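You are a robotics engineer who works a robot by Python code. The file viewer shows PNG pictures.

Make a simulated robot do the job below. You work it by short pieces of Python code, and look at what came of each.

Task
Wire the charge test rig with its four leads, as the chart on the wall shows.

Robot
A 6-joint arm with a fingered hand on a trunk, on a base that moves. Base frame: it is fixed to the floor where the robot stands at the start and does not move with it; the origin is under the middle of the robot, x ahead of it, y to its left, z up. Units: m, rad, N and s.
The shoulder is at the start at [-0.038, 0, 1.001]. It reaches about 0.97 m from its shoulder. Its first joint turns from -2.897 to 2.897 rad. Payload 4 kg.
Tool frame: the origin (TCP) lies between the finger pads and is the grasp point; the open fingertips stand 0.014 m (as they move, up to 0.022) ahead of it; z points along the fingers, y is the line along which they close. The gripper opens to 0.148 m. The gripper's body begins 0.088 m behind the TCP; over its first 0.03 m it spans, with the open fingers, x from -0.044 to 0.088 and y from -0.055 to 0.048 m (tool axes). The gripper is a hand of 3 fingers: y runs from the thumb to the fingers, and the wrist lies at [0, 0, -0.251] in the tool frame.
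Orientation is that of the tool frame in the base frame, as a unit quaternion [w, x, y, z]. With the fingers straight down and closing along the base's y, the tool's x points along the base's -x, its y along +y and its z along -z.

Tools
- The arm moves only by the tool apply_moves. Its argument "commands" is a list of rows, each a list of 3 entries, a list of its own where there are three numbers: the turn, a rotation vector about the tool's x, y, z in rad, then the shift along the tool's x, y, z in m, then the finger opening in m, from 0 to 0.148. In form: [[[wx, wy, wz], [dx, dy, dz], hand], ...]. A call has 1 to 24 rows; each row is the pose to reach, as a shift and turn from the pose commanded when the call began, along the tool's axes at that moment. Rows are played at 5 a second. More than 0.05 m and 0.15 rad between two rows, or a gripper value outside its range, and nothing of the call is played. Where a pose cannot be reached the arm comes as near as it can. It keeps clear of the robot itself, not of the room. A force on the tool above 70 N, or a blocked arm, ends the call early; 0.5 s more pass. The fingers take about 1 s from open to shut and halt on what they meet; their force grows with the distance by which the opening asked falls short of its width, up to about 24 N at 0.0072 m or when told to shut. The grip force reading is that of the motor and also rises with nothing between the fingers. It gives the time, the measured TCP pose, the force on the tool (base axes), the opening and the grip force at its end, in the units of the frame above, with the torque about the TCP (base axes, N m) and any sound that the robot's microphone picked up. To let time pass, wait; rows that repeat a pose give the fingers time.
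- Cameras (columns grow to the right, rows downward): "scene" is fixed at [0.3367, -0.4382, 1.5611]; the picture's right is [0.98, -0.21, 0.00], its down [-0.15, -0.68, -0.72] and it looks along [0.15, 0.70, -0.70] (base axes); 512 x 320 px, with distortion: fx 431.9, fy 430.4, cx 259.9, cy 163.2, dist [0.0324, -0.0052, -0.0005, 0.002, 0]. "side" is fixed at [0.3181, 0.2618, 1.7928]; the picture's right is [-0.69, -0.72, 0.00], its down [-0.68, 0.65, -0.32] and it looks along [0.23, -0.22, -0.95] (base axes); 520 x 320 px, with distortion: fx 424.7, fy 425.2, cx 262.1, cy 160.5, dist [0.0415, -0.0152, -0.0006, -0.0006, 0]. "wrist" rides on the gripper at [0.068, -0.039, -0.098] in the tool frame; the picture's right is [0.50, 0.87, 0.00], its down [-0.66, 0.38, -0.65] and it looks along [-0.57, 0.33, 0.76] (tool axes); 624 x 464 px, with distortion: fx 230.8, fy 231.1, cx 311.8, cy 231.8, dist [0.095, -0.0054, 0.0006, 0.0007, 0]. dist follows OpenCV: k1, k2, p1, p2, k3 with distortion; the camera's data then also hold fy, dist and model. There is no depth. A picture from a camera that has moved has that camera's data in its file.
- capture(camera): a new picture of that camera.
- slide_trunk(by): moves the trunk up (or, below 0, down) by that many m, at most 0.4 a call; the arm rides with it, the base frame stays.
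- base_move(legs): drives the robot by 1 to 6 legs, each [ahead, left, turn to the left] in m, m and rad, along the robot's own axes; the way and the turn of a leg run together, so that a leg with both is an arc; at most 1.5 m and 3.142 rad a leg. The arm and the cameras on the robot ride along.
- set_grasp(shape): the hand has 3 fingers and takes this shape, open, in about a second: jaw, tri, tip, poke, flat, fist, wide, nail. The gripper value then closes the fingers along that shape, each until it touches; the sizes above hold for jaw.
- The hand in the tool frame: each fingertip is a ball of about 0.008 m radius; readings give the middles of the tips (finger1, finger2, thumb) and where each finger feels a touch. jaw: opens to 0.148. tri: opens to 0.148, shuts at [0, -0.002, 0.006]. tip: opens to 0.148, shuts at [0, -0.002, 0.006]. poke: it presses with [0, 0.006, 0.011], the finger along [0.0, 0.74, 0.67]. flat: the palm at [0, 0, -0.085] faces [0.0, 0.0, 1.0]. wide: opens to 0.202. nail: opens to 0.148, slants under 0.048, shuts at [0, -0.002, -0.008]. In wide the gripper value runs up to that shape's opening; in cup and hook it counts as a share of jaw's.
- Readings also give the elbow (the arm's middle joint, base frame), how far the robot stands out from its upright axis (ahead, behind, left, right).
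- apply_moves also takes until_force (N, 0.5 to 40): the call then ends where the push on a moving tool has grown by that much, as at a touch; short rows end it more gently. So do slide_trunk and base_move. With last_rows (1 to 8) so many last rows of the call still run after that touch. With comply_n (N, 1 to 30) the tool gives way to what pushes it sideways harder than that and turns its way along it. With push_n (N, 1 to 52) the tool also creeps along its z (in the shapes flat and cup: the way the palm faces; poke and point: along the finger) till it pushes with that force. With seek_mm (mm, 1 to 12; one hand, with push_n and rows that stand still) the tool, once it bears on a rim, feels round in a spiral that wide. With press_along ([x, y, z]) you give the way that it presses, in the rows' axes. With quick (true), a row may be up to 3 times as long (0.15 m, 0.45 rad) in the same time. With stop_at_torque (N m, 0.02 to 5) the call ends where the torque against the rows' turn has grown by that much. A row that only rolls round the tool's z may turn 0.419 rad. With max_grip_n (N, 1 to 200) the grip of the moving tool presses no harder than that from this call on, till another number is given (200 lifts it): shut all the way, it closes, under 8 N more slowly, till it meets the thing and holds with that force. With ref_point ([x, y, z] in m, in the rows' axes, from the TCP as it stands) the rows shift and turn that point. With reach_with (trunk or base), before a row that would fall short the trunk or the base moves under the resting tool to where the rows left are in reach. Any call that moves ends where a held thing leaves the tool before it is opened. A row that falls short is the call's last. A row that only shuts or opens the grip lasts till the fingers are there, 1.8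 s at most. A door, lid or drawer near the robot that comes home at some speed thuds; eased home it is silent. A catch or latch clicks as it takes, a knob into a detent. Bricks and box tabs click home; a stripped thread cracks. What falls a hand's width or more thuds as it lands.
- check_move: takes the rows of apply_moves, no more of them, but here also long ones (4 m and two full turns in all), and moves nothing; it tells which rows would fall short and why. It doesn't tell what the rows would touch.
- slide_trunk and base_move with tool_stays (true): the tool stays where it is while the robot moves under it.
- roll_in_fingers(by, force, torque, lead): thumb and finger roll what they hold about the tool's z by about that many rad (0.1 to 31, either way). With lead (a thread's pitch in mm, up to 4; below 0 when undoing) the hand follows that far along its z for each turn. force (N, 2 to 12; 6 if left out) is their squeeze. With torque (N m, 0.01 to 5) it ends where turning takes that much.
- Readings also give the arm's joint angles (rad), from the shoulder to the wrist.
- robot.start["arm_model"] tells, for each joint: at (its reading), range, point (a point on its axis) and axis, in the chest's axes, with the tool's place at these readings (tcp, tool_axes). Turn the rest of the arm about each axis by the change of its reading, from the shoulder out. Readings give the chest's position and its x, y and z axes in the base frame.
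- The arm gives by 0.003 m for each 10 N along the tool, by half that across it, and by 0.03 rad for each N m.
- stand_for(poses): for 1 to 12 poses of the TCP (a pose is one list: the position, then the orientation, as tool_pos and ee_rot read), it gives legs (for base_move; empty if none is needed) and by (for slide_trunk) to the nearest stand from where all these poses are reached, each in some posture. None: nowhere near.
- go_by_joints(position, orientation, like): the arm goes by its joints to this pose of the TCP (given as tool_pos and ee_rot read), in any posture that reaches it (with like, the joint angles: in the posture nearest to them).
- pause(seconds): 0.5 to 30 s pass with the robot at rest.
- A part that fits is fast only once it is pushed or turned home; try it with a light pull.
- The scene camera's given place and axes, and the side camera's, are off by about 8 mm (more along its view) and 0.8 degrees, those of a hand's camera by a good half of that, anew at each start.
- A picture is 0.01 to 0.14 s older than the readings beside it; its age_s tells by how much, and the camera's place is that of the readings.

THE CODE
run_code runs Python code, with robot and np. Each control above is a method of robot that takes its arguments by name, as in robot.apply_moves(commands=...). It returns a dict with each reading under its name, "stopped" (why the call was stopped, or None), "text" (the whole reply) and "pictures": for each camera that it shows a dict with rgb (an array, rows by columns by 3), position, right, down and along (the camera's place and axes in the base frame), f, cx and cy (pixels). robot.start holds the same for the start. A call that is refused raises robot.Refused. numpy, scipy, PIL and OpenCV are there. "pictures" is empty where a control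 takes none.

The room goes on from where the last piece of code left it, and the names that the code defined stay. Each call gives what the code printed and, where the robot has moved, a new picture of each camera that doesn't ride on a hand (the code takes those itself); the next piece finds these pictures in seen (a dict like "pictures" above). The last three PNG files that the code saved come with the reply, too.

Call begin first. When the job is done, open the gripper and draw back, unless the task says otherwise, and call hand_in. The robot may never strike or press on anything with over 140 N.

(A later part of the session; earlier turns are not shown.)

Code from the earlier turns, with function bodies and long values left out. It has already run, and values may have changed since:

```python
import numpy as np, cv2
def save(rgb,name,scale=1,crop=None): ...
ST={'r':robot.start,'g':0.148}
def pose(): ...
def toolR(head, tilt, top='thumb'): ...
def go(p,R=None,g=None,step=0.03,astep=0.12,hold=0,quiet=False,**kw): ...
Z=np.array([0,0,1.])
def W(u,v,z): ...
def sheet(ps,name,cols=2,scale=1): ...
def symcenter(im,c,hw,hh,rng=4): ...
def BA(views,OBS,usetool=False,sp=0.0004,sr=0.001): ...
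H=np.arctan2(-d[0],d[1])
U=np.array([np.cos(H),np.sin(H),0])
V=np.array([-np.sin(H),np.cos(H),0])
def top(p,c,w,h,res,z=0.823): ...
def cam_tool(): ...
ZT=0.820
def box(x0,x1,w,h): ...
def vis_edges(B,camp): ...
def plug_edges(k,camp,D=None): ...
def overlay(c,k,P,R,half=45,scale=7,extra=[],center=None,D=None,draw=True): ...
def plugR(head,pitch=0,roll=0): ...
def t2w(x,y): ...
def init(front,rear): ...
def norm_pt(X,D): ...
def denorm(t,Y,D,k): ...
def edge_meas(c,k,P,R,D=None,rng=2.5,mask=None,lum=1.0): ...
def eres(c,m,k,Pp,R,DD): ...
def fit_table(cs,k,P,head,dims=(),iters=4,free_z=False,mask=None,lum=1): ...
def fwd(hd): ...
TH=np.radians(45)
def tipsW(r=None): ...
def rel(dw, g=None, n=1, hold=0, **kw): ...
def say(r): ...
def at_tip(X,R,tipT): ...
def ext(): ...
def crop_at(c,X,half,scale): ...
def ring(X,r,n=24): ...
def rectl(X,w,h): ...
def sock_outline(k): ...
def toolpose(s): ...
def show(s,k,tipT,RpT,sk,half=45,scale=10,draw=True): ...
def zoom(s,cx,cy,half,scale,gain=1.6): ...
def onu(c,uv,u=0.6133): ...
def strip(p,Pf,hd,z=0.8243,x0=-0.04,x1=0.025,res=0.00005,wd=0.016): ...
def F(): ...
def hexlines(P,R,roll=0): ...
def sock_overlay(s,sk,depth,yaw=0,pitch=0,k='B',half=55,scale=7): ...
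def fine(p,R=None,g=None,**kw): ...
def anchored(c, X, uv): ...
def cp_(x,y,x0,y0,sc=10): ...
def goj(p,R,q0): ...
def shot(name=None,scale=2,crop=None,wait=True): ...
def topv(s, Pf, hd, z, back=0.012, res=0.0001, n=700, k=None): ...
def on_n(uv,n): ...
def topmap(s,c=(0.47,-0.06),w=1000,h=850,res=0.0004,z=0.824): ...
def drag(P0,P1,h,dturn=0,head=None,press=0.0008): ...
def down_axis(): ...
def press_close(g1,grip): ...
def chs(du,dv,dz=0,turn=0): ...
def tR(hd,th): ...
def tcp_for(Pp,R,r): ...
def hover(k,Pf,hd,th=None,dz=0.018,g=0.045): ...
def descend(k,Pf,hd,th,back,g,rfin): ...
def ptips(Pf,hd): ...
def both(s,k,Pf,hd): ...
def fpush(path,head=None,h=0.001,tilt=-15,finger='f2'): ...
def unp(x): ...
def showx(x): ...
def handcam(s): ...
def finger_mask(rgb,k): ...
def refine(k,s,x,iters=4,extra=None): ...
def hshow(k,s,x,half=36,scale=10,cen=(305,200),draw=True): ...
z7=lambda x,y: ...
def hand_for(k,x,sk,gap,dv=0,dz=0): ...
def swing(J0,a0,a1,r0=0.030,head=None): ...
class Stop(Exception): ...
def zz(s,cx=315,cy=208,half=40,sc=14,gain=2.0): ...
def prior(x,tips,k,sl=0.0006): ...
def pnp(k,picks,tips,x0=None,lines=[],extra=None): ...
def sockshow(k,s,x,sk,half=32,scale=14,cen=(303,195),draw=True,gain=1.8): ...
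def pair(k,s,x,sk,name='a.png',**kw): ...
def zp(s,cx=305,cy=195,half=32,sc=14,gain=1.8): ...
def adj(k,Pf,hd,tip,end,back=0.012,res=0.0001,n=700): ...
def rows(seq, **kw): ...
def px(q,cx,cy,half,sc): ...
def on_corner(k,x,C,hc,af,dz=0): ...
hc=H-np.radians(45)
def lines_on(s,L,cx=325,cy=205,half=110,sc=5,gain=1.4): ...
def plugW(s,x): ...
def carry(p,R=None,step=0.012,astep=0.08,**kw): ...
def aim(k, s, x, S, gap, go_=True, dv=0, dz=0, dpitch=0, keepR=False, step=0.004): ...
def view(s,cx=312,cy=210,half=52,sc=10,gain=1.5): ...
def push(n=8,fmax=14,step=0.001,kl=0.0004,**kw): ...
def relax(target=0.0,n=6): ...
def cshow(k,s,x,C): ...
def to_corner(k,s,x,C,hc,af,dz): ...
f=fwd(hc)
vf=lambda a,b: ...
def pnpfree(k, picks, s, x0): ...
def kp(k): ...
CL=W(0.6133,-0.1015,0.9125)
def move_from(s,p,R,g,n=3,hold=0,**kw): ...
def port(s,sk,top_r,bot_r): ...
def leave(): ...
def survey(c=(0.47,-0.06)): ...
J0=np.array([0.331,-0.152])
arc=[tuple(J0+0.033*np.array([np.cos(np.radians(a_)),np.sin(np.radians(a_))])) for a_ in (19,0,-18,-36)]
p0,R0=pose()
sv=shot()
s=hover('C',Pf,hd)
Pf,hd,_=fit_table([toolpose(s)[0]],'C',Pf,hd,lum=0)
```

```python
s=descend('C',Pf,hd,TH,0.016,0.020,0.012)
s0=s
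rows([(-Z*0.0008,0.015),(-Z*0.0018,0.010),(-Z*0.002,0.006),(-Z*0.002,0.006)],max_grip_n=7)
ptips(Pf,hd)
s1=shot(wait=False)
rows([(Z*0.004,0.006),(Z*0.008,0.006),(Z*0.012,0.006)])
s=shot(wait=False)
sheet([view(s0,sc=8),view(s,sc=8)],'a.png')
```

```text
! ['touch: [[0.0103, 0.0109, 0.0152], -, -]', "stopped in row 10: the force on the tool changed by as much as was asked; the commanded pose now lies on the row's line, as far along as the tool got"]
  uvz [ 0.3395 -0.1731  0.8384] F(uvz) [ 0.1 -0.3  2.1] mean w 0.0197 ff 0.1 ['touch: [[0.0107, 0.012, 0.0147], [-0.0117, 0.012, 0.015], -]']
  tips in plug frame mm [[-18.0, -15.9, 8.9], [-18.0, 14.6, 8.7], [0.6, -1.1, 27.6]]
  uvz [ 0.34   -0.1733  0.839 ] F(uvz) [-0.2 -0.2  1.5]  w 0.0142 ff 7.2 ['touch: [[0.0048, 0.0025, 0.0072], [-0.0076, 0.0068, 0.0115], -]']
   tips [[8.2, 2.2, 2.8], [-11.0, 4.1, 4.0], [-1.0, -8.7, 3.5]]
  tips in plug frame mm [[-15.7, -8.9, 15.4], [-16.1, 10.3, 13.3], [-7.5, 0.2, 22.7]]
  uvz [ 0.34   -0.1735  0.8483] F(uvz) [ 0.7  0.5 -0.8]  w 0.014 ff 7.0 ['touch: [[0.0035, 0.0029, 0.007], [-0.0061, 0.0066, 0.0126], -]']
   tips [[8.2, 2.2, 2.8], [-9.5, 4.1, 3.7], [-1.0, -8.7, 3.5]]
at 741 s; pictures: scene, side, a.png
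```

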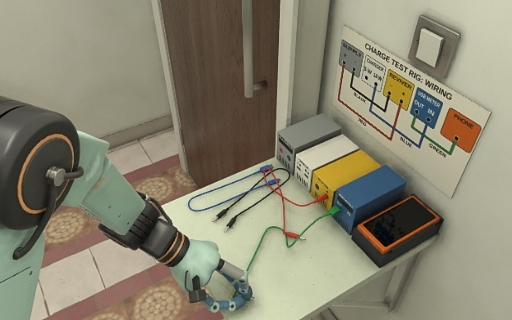

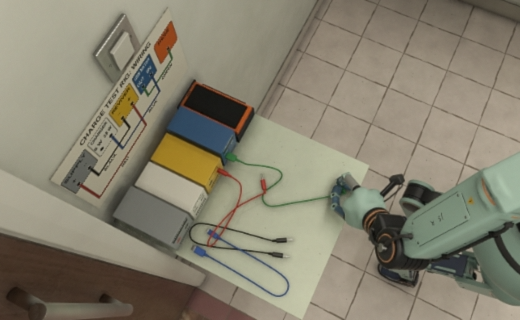

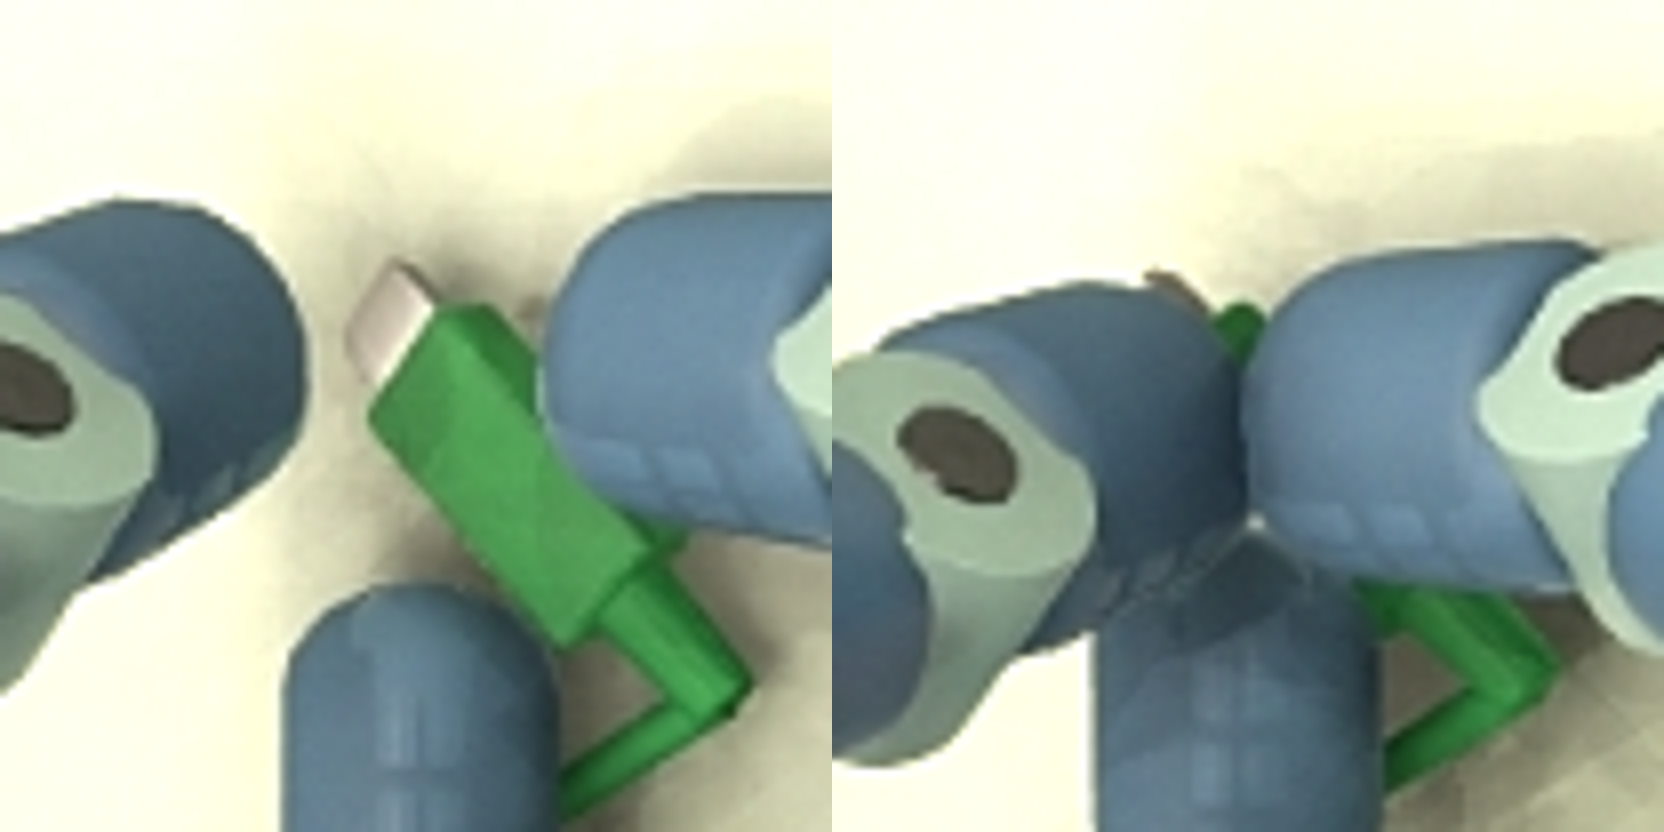

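```python
p0,R0=pose()
carry(W(0.42,-0.195,0.850),step=0.008);say(ST['r'])
carry(W(0.50,-0.20,0.850),step=0.008);say(ST['r'])
s=shot('b.png',wait=False);save(view(s,sc=8),'a.png')
```

```text
uvz [ 0.4203 -0.1937  0.8493] F(uvz) [-0.4  0.   0.7]  w 0.0136 ff 6.9 ['touch: [[0.0034, 0.0034, 0.0047], [-0.0065, 0.0072, 0.0127], -]']
  uvz [ 0.4995 -0.1997  0.8509] F(uvz) [ 0.6 -0.  -0.6]  w 0.0105 ff 7.2 ['touch: [[0.0038, 0.0029, 0.0046], [-0.006, 0.0063, 0.0126], -]']
at 748 s; pictures: scene, side, b.png, a.png
```

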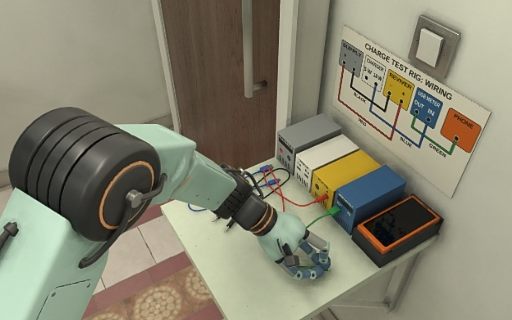

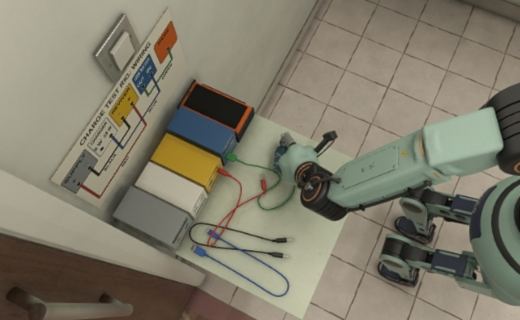

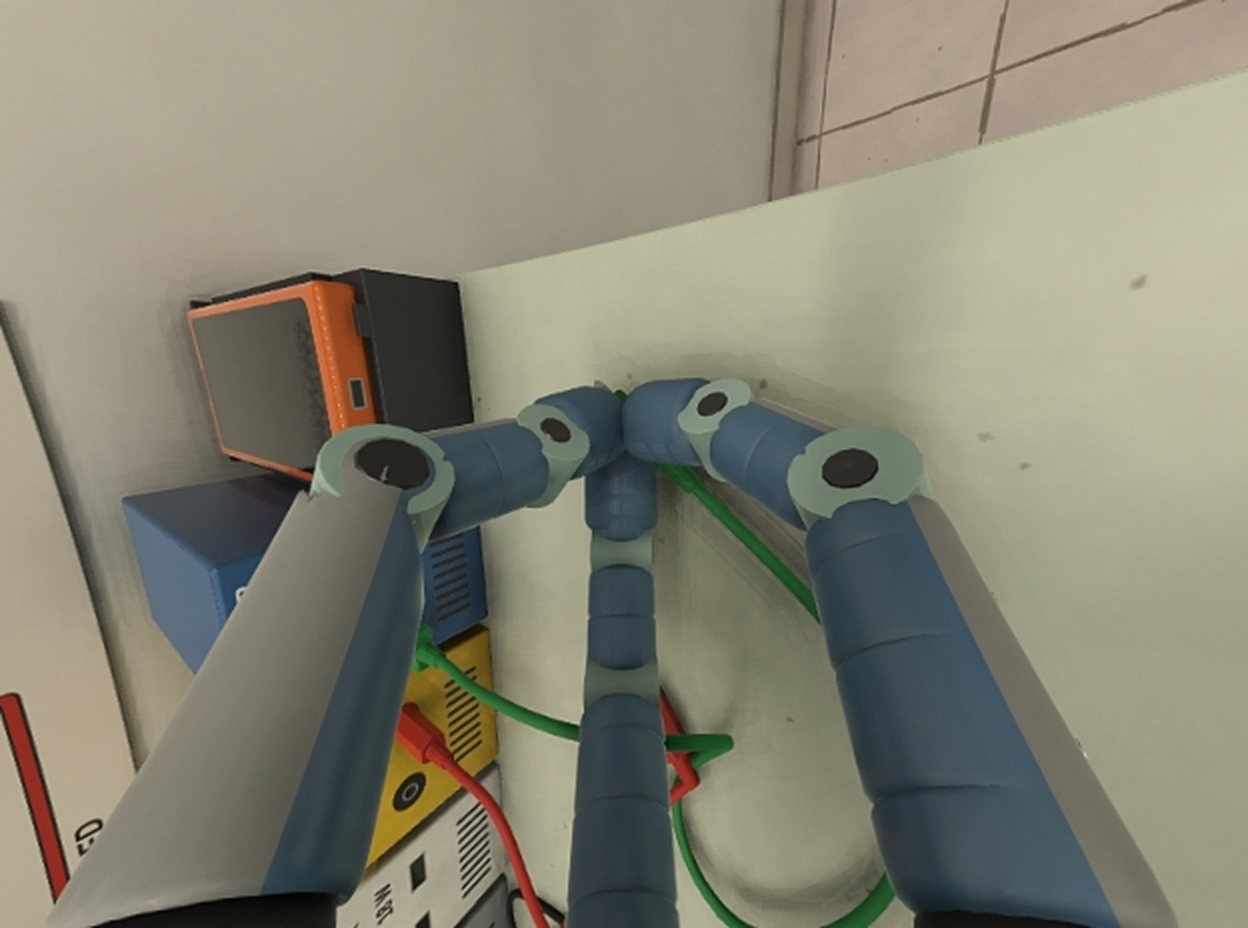

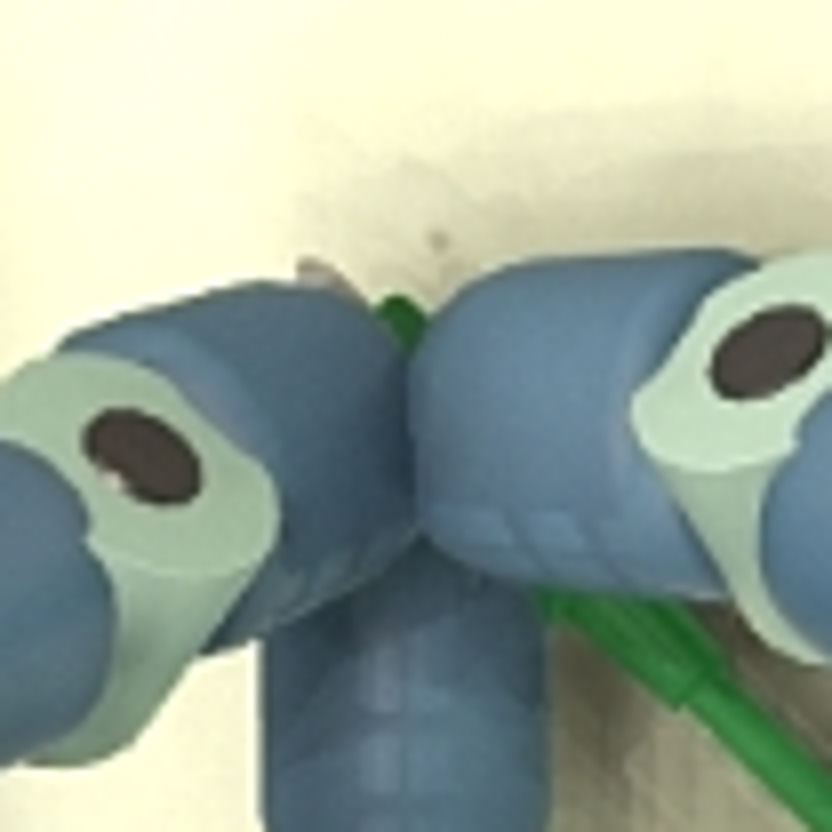

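```python
rel(-Z*0.0105,n=3,hold=1)
rows([(Z*0.001,0.014),(Z*0.003,0.022),(Z*0.004,0.022),(Z*0.004,0.022)])
s=shot()
c,pt,Rt=toolpose(s);Pf=pt+fwd(hd)*0.018;Pf[2]=ZT+0.0033
Pf,hd,_=fit_table([c],'C',Pf,hd,lum=0)
sheet(both(s,'C',Pf,hd),'a.png')
```

```text
uvz [ 0.4997 -0.2005  0.8399] F(uvz) [ 0.  -0.9  0.2]  w 0.0106 ff 6.5 ['touch: [[0.0032, 0.0023, 0.0054], [-0.0059, 0.0067, 0.0142], -]']
  uvz [ 0.5008 -0.1994  0.8441] F(uvz) [-0.5  0.4  0.7]  w 0.0216 ff 0.0 []
   tips [[16.1, 10.1, 6.1], [-16.0, 9.8, 6.2], [0.5, -18.7, 6.1]]
C uvz [ 0.5128 -0.2129  0.8233] head-H -61.4 {} n 10 med 0.36
at 751 s; pictures: scene, side, a.png
```

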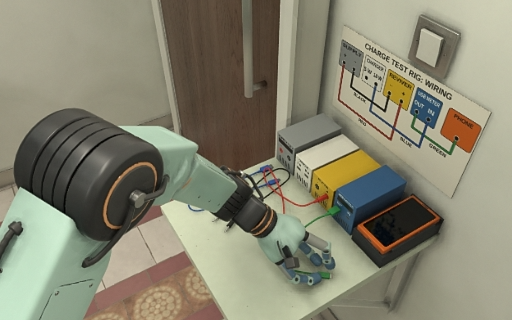

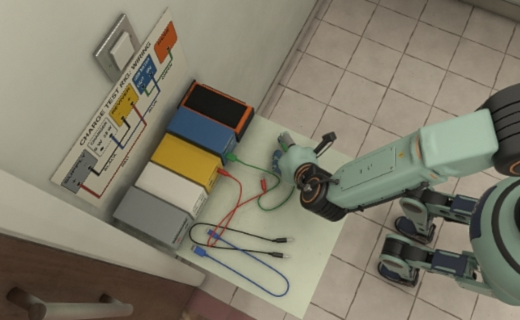

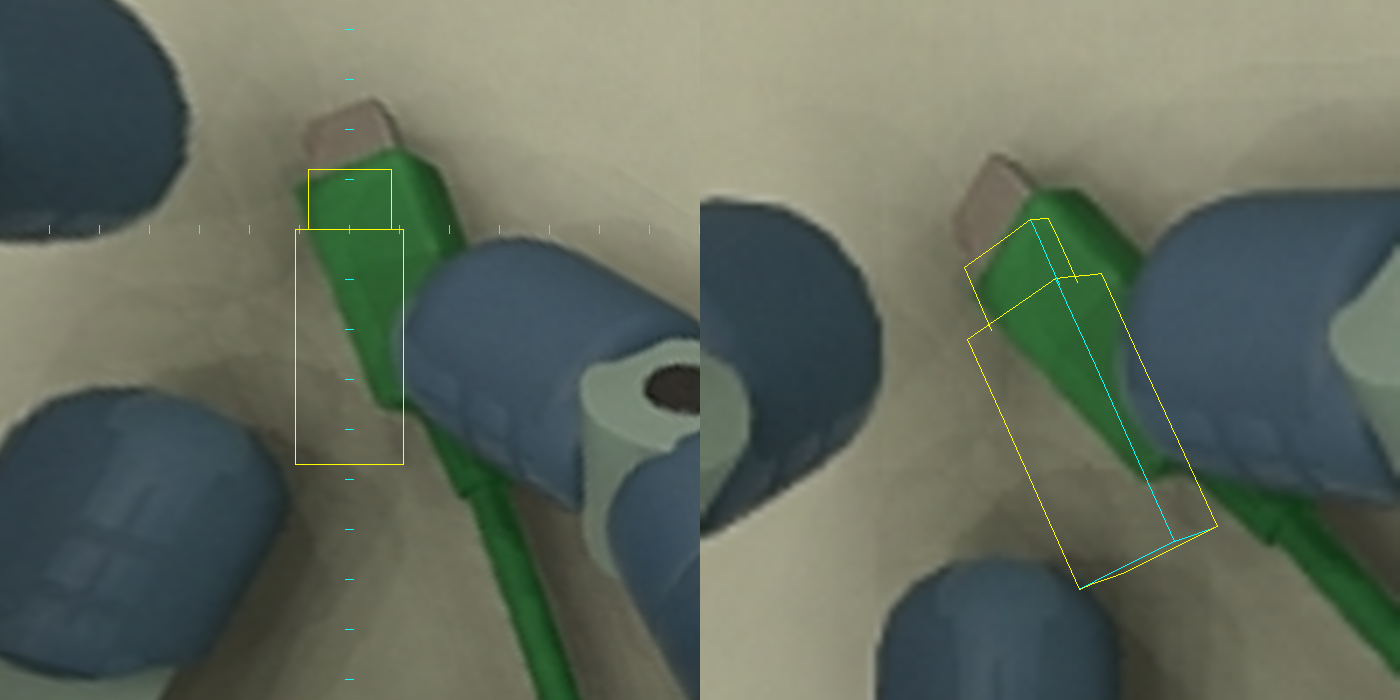

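```python
Pf,hd=adj('C',Pf,hd,(347,113),(485,488))
Pf,hd,_=fit_table([c],'C',Pf,hd,lum=0)
save(both(s,'C',Pf,hd)[1],'c.png')
def pick(k,Pf,hd,back,th=None,pre=0.003,N=8,lift=0.012):
    th=TH if th is None else th
    g0,rf,g1,rise={'A':(0.024,0.0135,0.012,0.0012),'C':(0.020,0.012,0.006,0.0015),'B':(0.020,0.0105,0.004,0.002)}[k]
    s0=descend(k,Pf,hd,th,back,g0,rf)
    rows([(-Z*pre,g0),(-Z*(pre+rise),g0-0.004),(-Z*(pre+rise),g1),(-Z*(pre+rise),g1)],max_grip_n=N);ptips(Pf,hd)
    rows([(Z*(lift+pre)*i/4,g1) for i in range(1,5)])
    s=shot(wait=False);sheet([view(s0,sc=8),view(s,sc=8)],'a.png');return s
s=pick('C',Pf,hd,0.017)
```

```text
len 0.04 uvz [ 0.5139 -0.2189  0.8233] head -41.2
C uvz [ 0.5139 -0.2184  0.8233] head-H -39.8 {} n 40 med 0.27 
  ! ['touch: [[0.0108, 0.0105, 0.0153], [-0.012, 0.0121, 0.0147], -]']
  uvz [ 0.5029 -0.2085  0.8387] F(uvz) [-0.2 -0.   1.4] mean w 0.0194 ff 0.1 ['touch: [[0.012, 0.0123, 0.0147], [-0.0118, 0.0122, 0.0152], -]']
  tips in plug frame mm [[-16.4, -13.8, 9.1], [-16.2, 16.2, 8.1], [2.1, 1.2, 27.5]]
  uvz [ 0.5026 -0.2074  0.8333] F(uvz) [-0.4  0.6  1. ] mean w 0.0092 ff 4.5 ['touch: [[0.0043, 0.0002, 0.0067], [-0.0063, 0.0001, 0.0108], -]']
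   tips [[7.7, 2.1, 3.8], [-8.3, 3.3, 4.0], [-0.2, -8.4, 3.9]]
  tips in plug frame mm [[-14.5, -6.5, 9.1], [-15.3, 9.5, 8.2], [-7.1, 1.4, 16.5]]
  uvz [ 0.5024 -0.2072  0.8494] F(uvz) [ 0.2 -0.1  0.2]  w 0.0057 ff 0.0 []
   tips [[9.0, 5.4, 5.7], [-8.7, 4.5, 6.0], [0.1, -9.7, 5.2]]
at 760 s; pictures: scene, side, c.png, a.png
```

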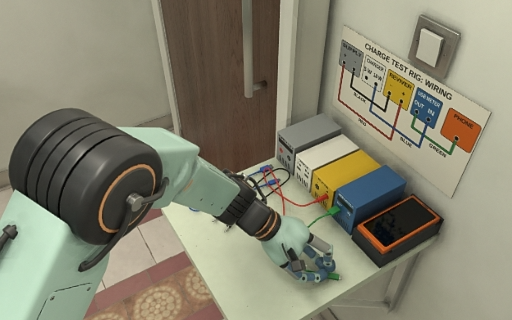

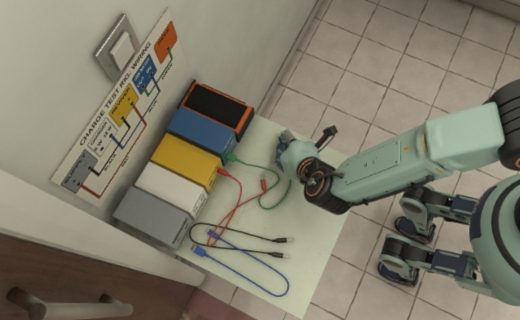

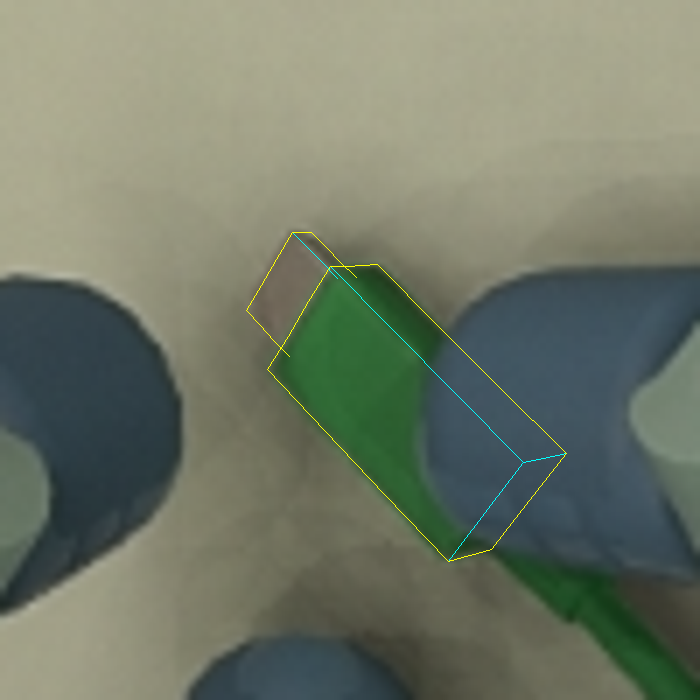

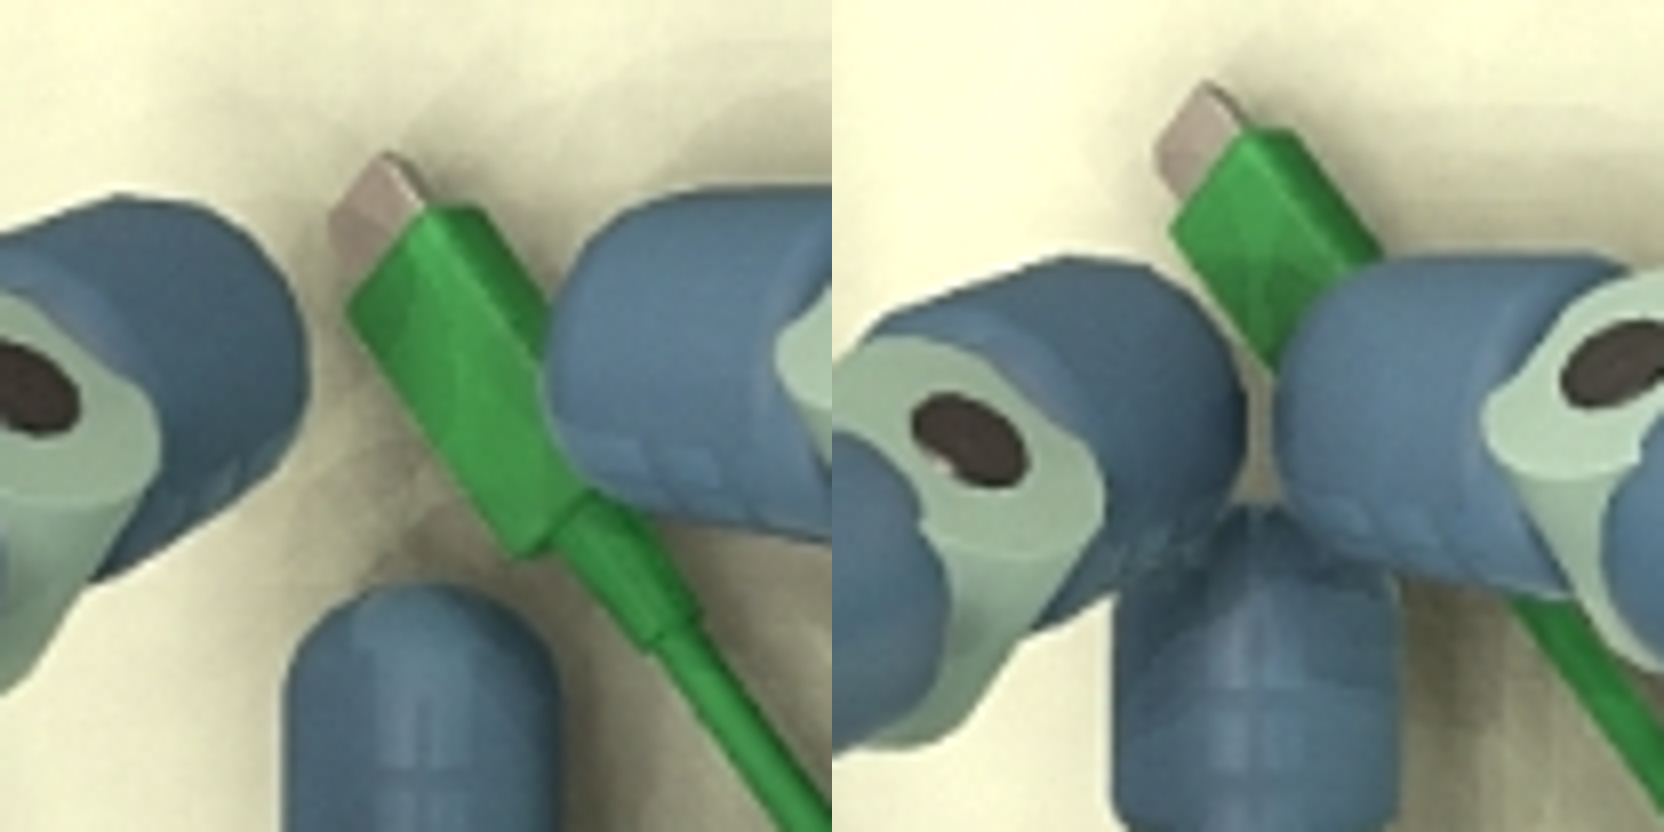

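```python
rows([(Z*0.003-fwd(hd)*0.003,0.04)]*3)
s=shot(wait=False);c=toolpose(s)[0]
Pf0=Pf.copy();Pf=Pf0+fwd(hd)*0.013
t1=topv(s,Pf,hd,ZT+0.0033,k='C')
s=shot();s=shot()
sheet([t1,topv(s,Pf,hd,ZT+0.0033,k='C')],'a.png');save(s['rgb'],'b.png',2)
```

```text
uvz [ 0.5004 -0.2069  0.8531] F(uvz) [-0.1 -0.  -0. ] mean w 0.0399 ff 0.1 []
   tips [[23.9, 14.1, 5.9], [-23.7, 14.5, 5.4], [0.2, -28.7, 6.0]]
at 762 s; pictures: scene, side, a.png, b.png
```

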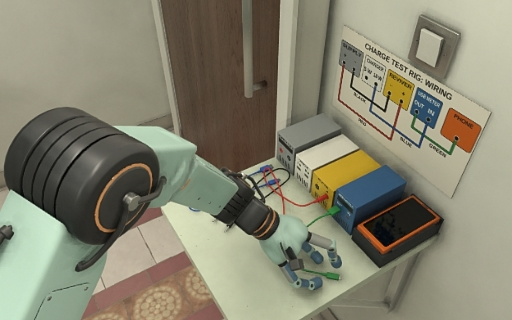

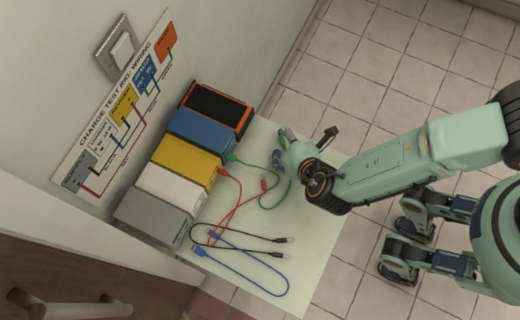

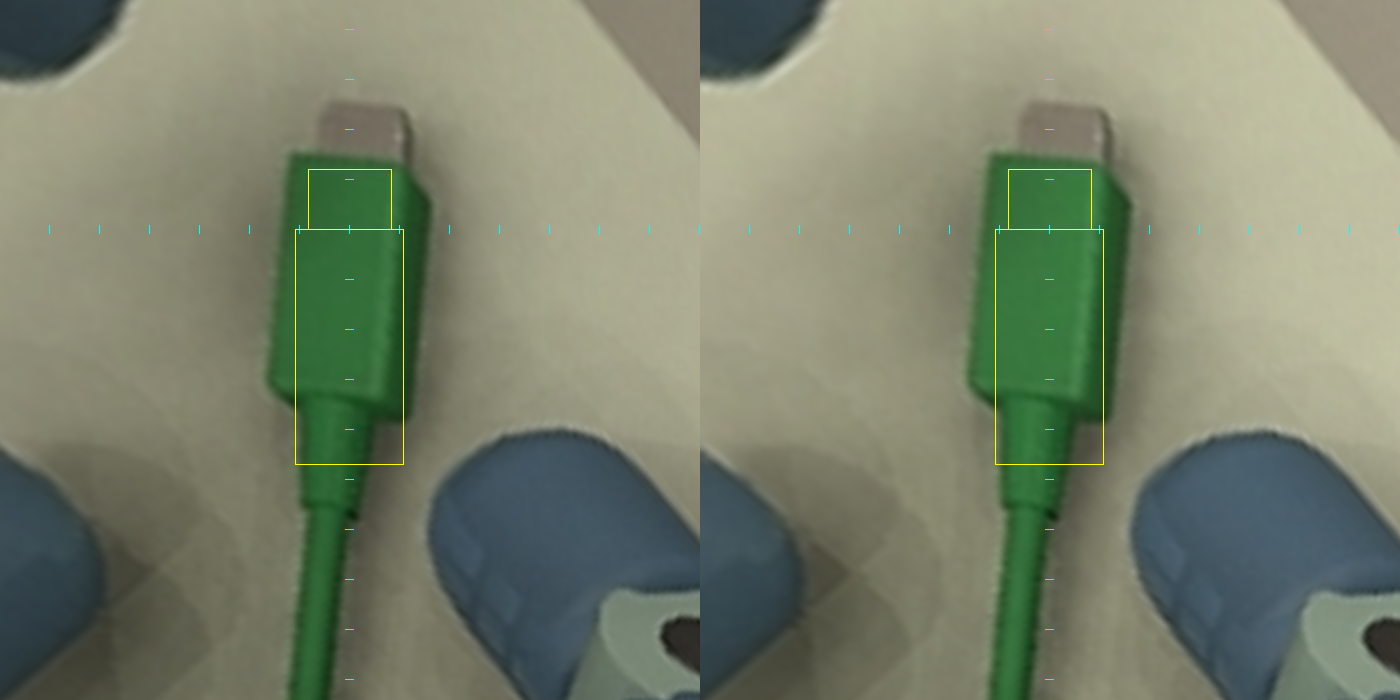

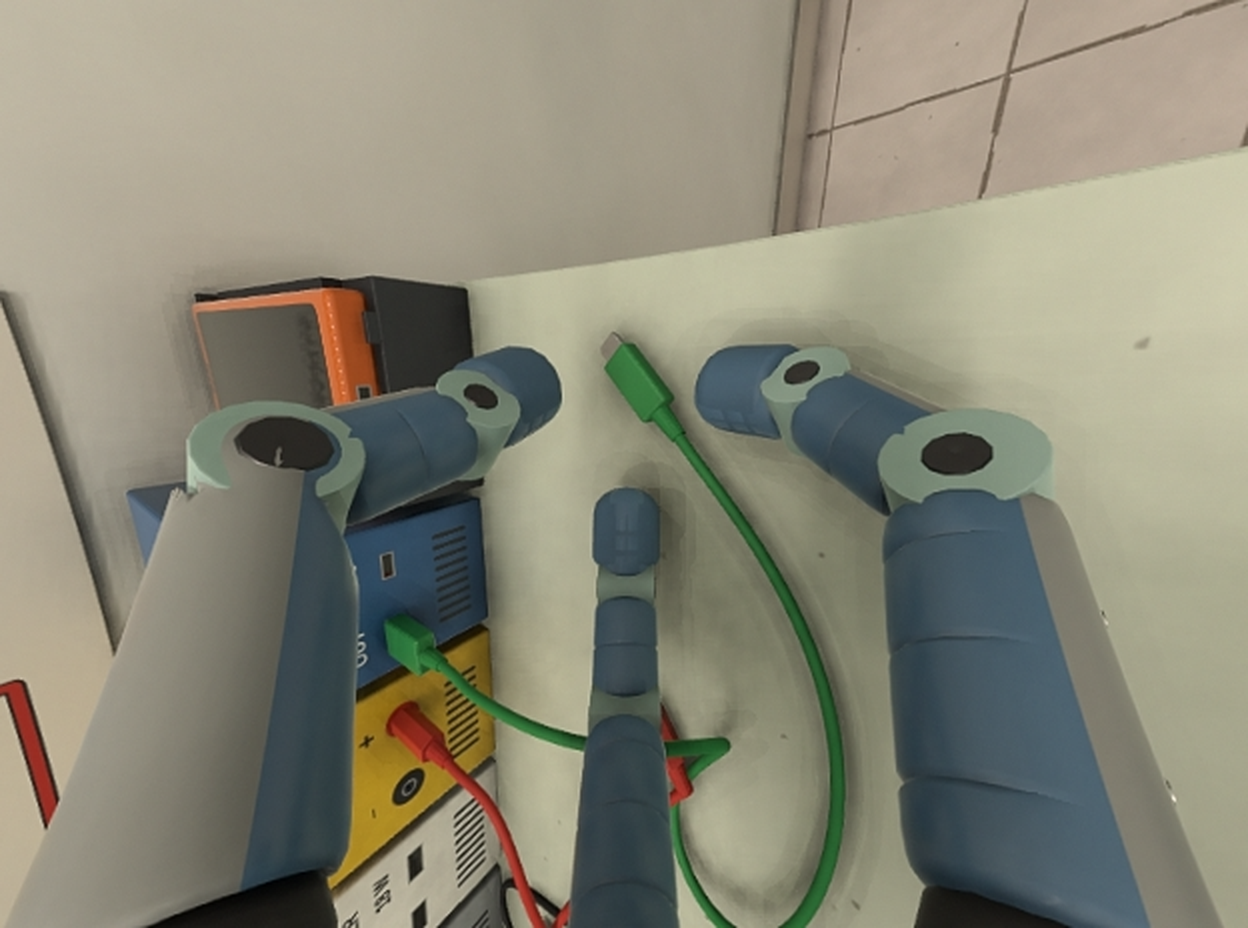

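```python
c=toolpose(s)[0]
Pf,hd=adj('C',Pf,hd,(367,108),(330,510))
Pf,hd,_=fit_table([c],'C',Pf,hd,lum=0)
s=pick('C',Pf,hd,0.016,pre=0.002)
```

```text
len 0.0404 uvz [ 0.5276 -0.2313  0.8233] head -45.1
C uvz [ 0.5273 -0.2313  0.8233] head-H -45.5 {} n 47 med 0.36 
  ! ['touch: [[0.012, 0.0124, 0.0155], [-0.0115, 0.0121, 0.0146], -]', "stopped in row 10: the force on the tool changed by as much as was asked; the commanded pose now lies on the row's line, as far along as the tool got"]
  uvz [ 0.5143 -0.2189  0.8406] F(uvz) [-0.2  0.3  1.5] mean w 0.0197 ff 0.1 ['touch: [[0.0121, 0.012, 0.0151], -, -]']
  tips in plug frame mm [[-19.2, -15.3, 10.4], [-20.4, 13.6, 11.2], [-0.9, -0.7, 29.0]]
  uvz [ 0.5144 -0.2194  0.8369] F(uvz) [0.  1.  2.4] mean w 0.0132 ff 8.1 ['touch: [[0.0049, 0.0025, 0.0086], [-0.0068, 0.0062, 0.0103], -]']
   tips [[10.3, 1.8, 4.2], [-10.7, 2.8, 4.0], [0.0, -7.6, 2.8]]
  tips in plug frame mm [[-15.8, -11.1, 12.6], [-16.7, 9.9, 12.1], [-10.2, -0.8, 20.3]]
  uvz [ 0.5151 -0.2197  0.8494] F(uvz) [-0.2  0.6 -0.3]  w 0.0132 ff 7.3 ['touch: [[0.0052, 0.0034, 0.0094], [-0.0067, 0.0075, 0.0122], -]']
   tips [[10.2, 2.0, 2.5], [-10.7, 4.6, 3.7], [0.0, -7.6, 2.8]]
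at 774 s; pictures: scene, side, a.png
```

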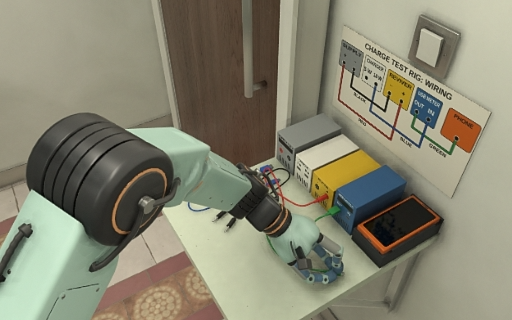

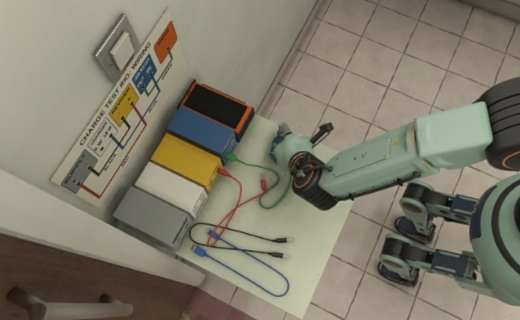

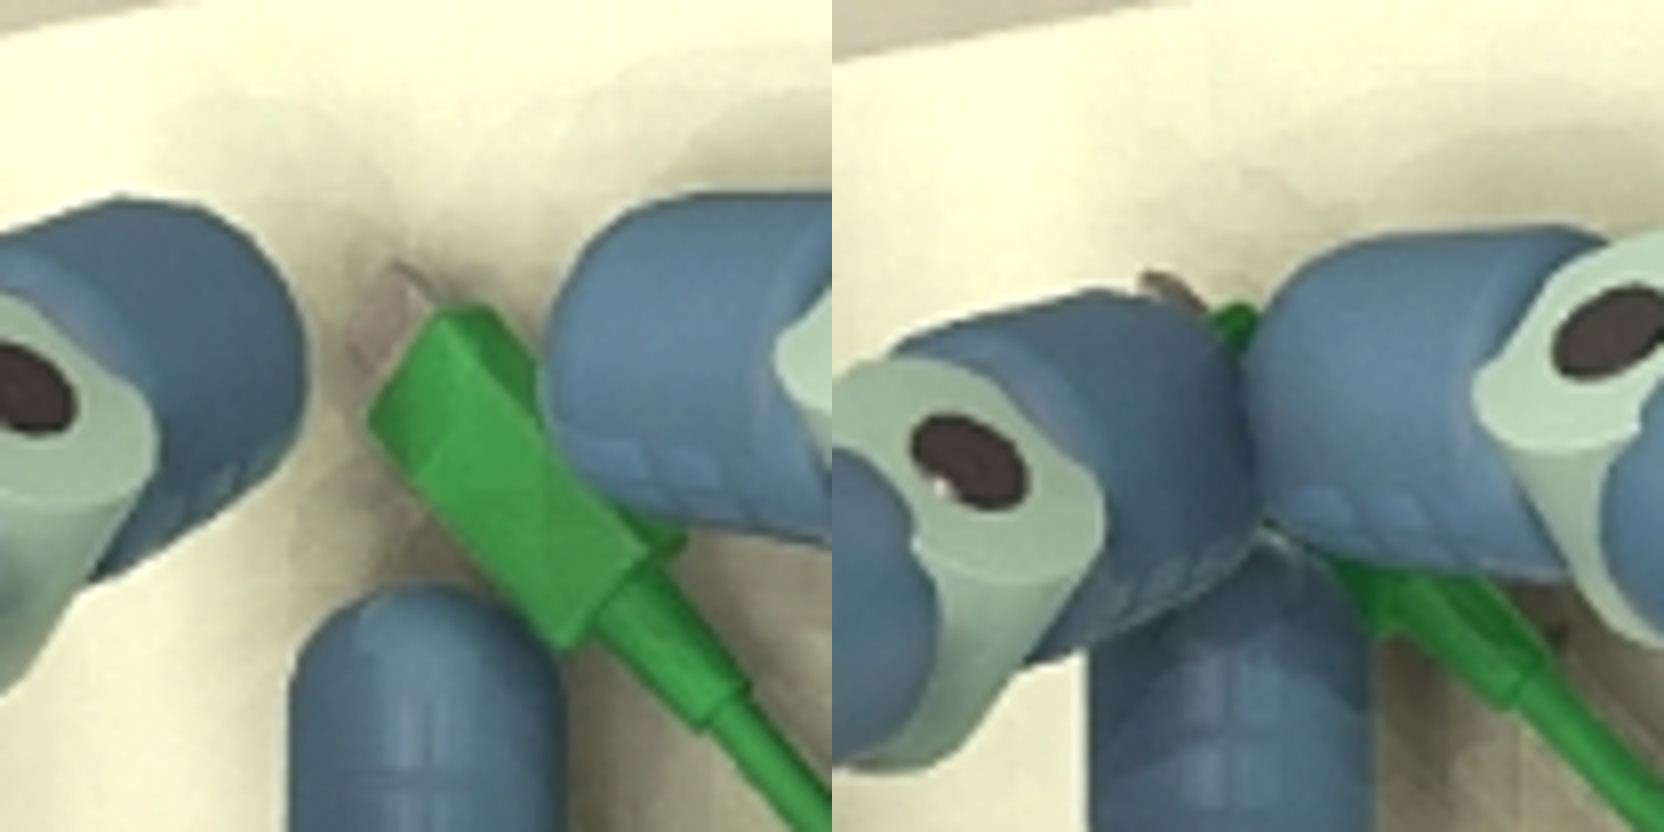

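```python
vf=lambda a,b:px((a-832,b),312,210,52,8)
x=pnp('C',{'sr':vf(1143,273),'end':vf(1535,690)},s['tips'],x0=np.array([0.018,0,-0.013,0,0,-0.4]),extra=lambda x:[(x[5]+0.4)/0.05])
p,R=on_corner('C',x,CL,hc,0.023,0.008)
p0,R0=pose()
carry(p0+Z*0.02+V*0.02,step=0.008)
carry(p-f*0.045+Z*0.008,R,step=0.012)
carry(p+f*0.008,R,step=0.012)
carry(p,R,step=0.008)
s=shot('b.png');say(ST['r'])
save(cshow('C',s,x,CL),'a.png')
```

```text
plug in hand: front face fwd/left/up mm [ 16.6   1.  -10.1] yaw,pitch,roll deg [  4.7   0.4 -22.4]
  res [-0.  -0.2  0.1  0.1  0.2  0.9  0.  -1.3  0.2]
  sd [0.4 0.5 0.8 1.6 2.5 2.8]
  uvz [ 0.6178 -0.106   0.9356] F(uvz) [ 0.1 -0.4  0.1] mean w 0.0133 ff 8.0 ['touch: [[0.005, 0.003, 0.009], [-0.0069, 0.008, 0.0129], -]']
  corner in plug frame [-23.2   5.1 -11.9] pitch/roll [  0.8 -22.2]
at 783 s; pictures: scene, side, b.png, a.png
```

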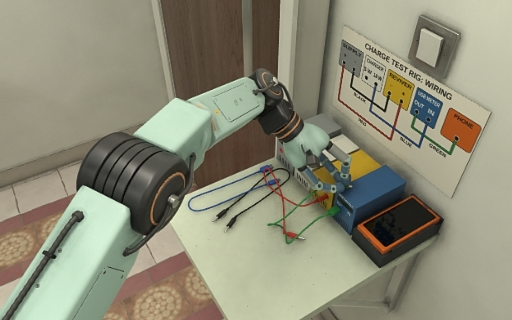

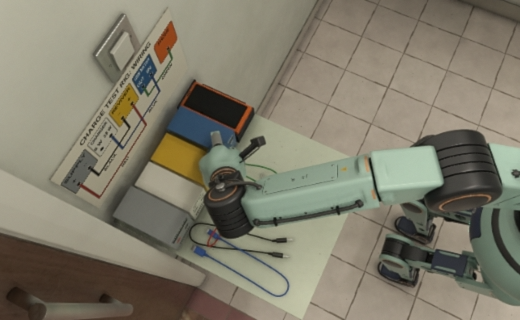

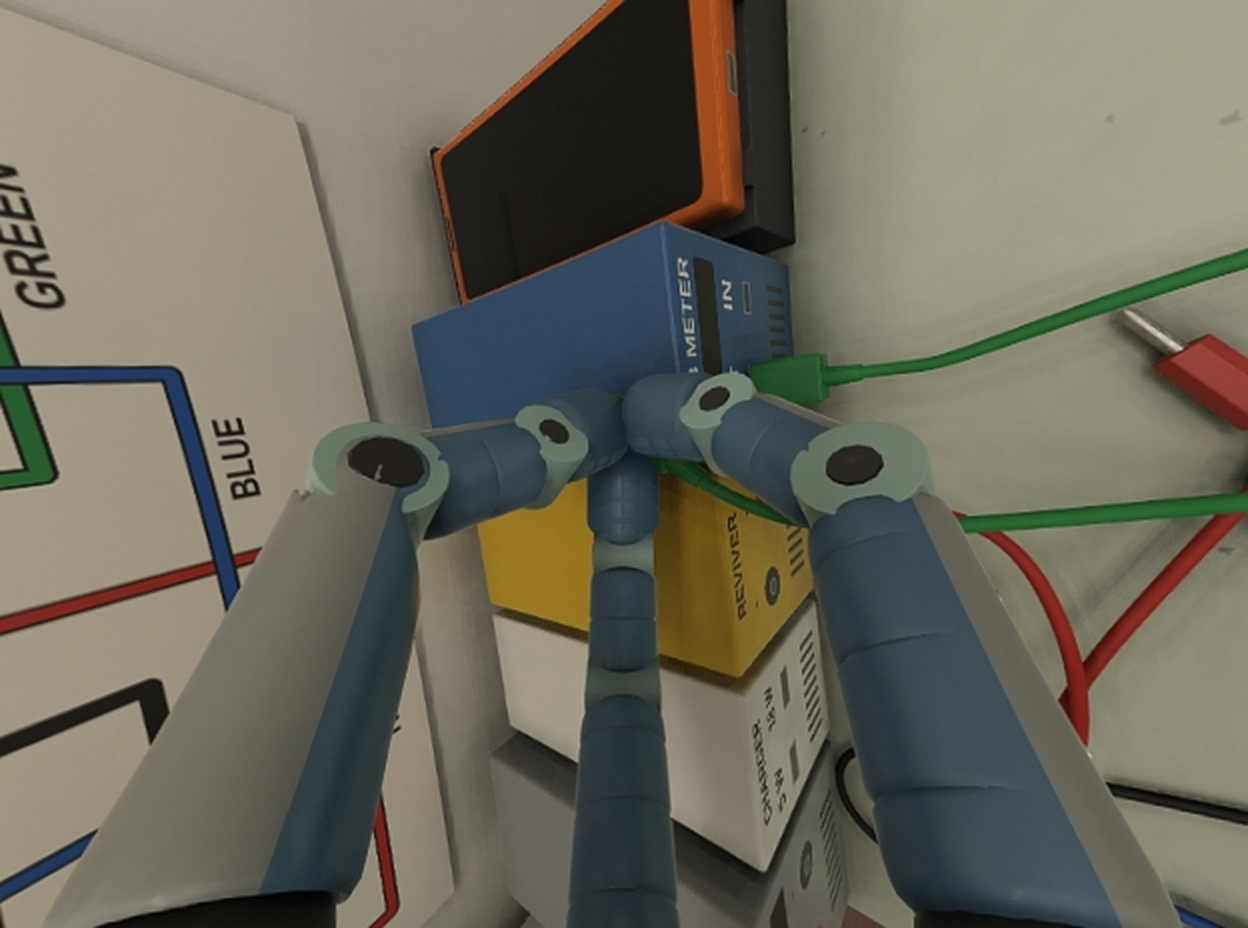

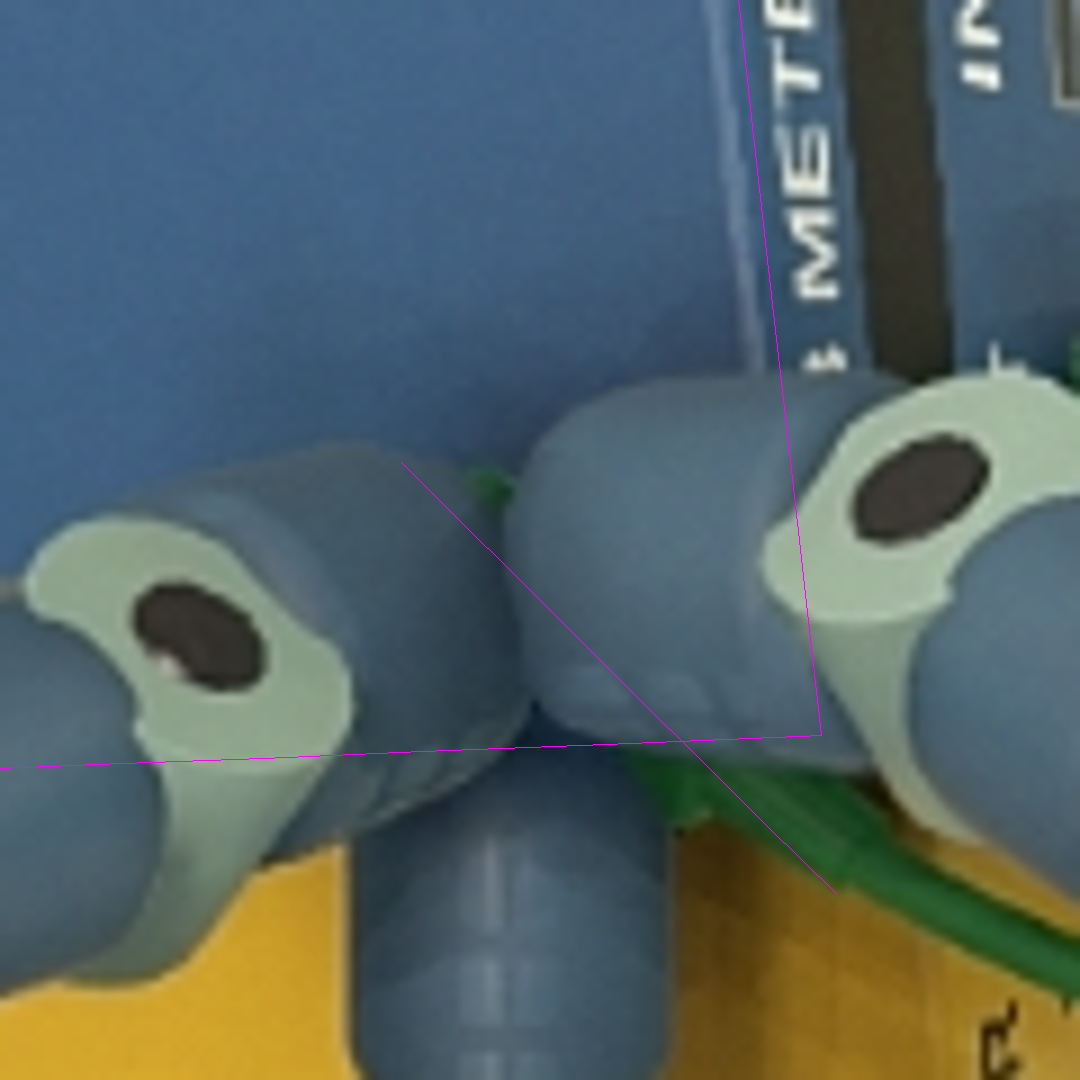

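```python
x0=x.copy()
x=pnp('C',{'brb':view.f(505,472),'end':view.f(865,855)},s['tips'],x0=x,extra=lambda x:[(x[5]+0.45)/0.08,(x[0]-x0[0])/0.001])
d=to_corner('C',s,x,CL,hc,0.0225,0.0025)
g=0.006
rows([(d*[.6,.6,.3],g),(d*[1,1,.7],g),(d,g),(d,g),(d,g)])
for i in range(4):
    if F()[2]>0.8: break
    rel(-Z*0.001,hold=2)
s1=shot(wait=False)
rows([(Z*0.0005,0.0145)]*3)
s=shot(wait=False)
Pc=CL+f*0.0225+Z*0.0033;ptips(Pc,hc)
sheet([topv(s,Pc,hc,Pc[2],k='C'),view(s,cx=318,cy=212,half=50,sc=7)],'a.png')
```

```text
plug in hand: front face fwd/left/up mm [ 16.2   3.  -11.7] yaw,pitch,roll deg [ 13.2  -1.7 -23. ]
  res [-0.1 -0.7  0.1  0.2  0.6  2.6 -0.1 -1.3  0.6 -0.4]
  sd [0.5 0.6 1.  1.4 2.4 4.4]
  to corner mm [-0.5  0.8 -6.3]
  uvz [ 0.6181 -0.1042  0.9291] F(uvz) [ 0.2 -0.5  2.5] mean w 0.0137 ff 7.7 ['touch: [[0.0056, 0.0025, 0.0082], [-0.0063, 0.0073, 0.0109], -]']
   tips [[10.7, 0.7, 3.4], [-9.7, 3.6, 3.9], [0.0, -7.6, 2.8]]
  uvz [ 0.617  -0.1049  0.9294] F(uvz) [ 0.2 -0.3  1.7] mean w 0.015 ff 0.0 ['touch: [-, [-0.0097, 0.0099, 0.0142], -]']
   tips [[14.2, 8.3, 7.1], [-13.1, 6.9, 4.7], [-0.3, -15.6, 6.0]]
  tips in plug frame mm [[-19.4, -13.8, 98.4], [-18.0, 13.4, 101.2], [-2.3, -0.7, 116.3]]
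at 787 s; pictures: scene, side, a.png
```

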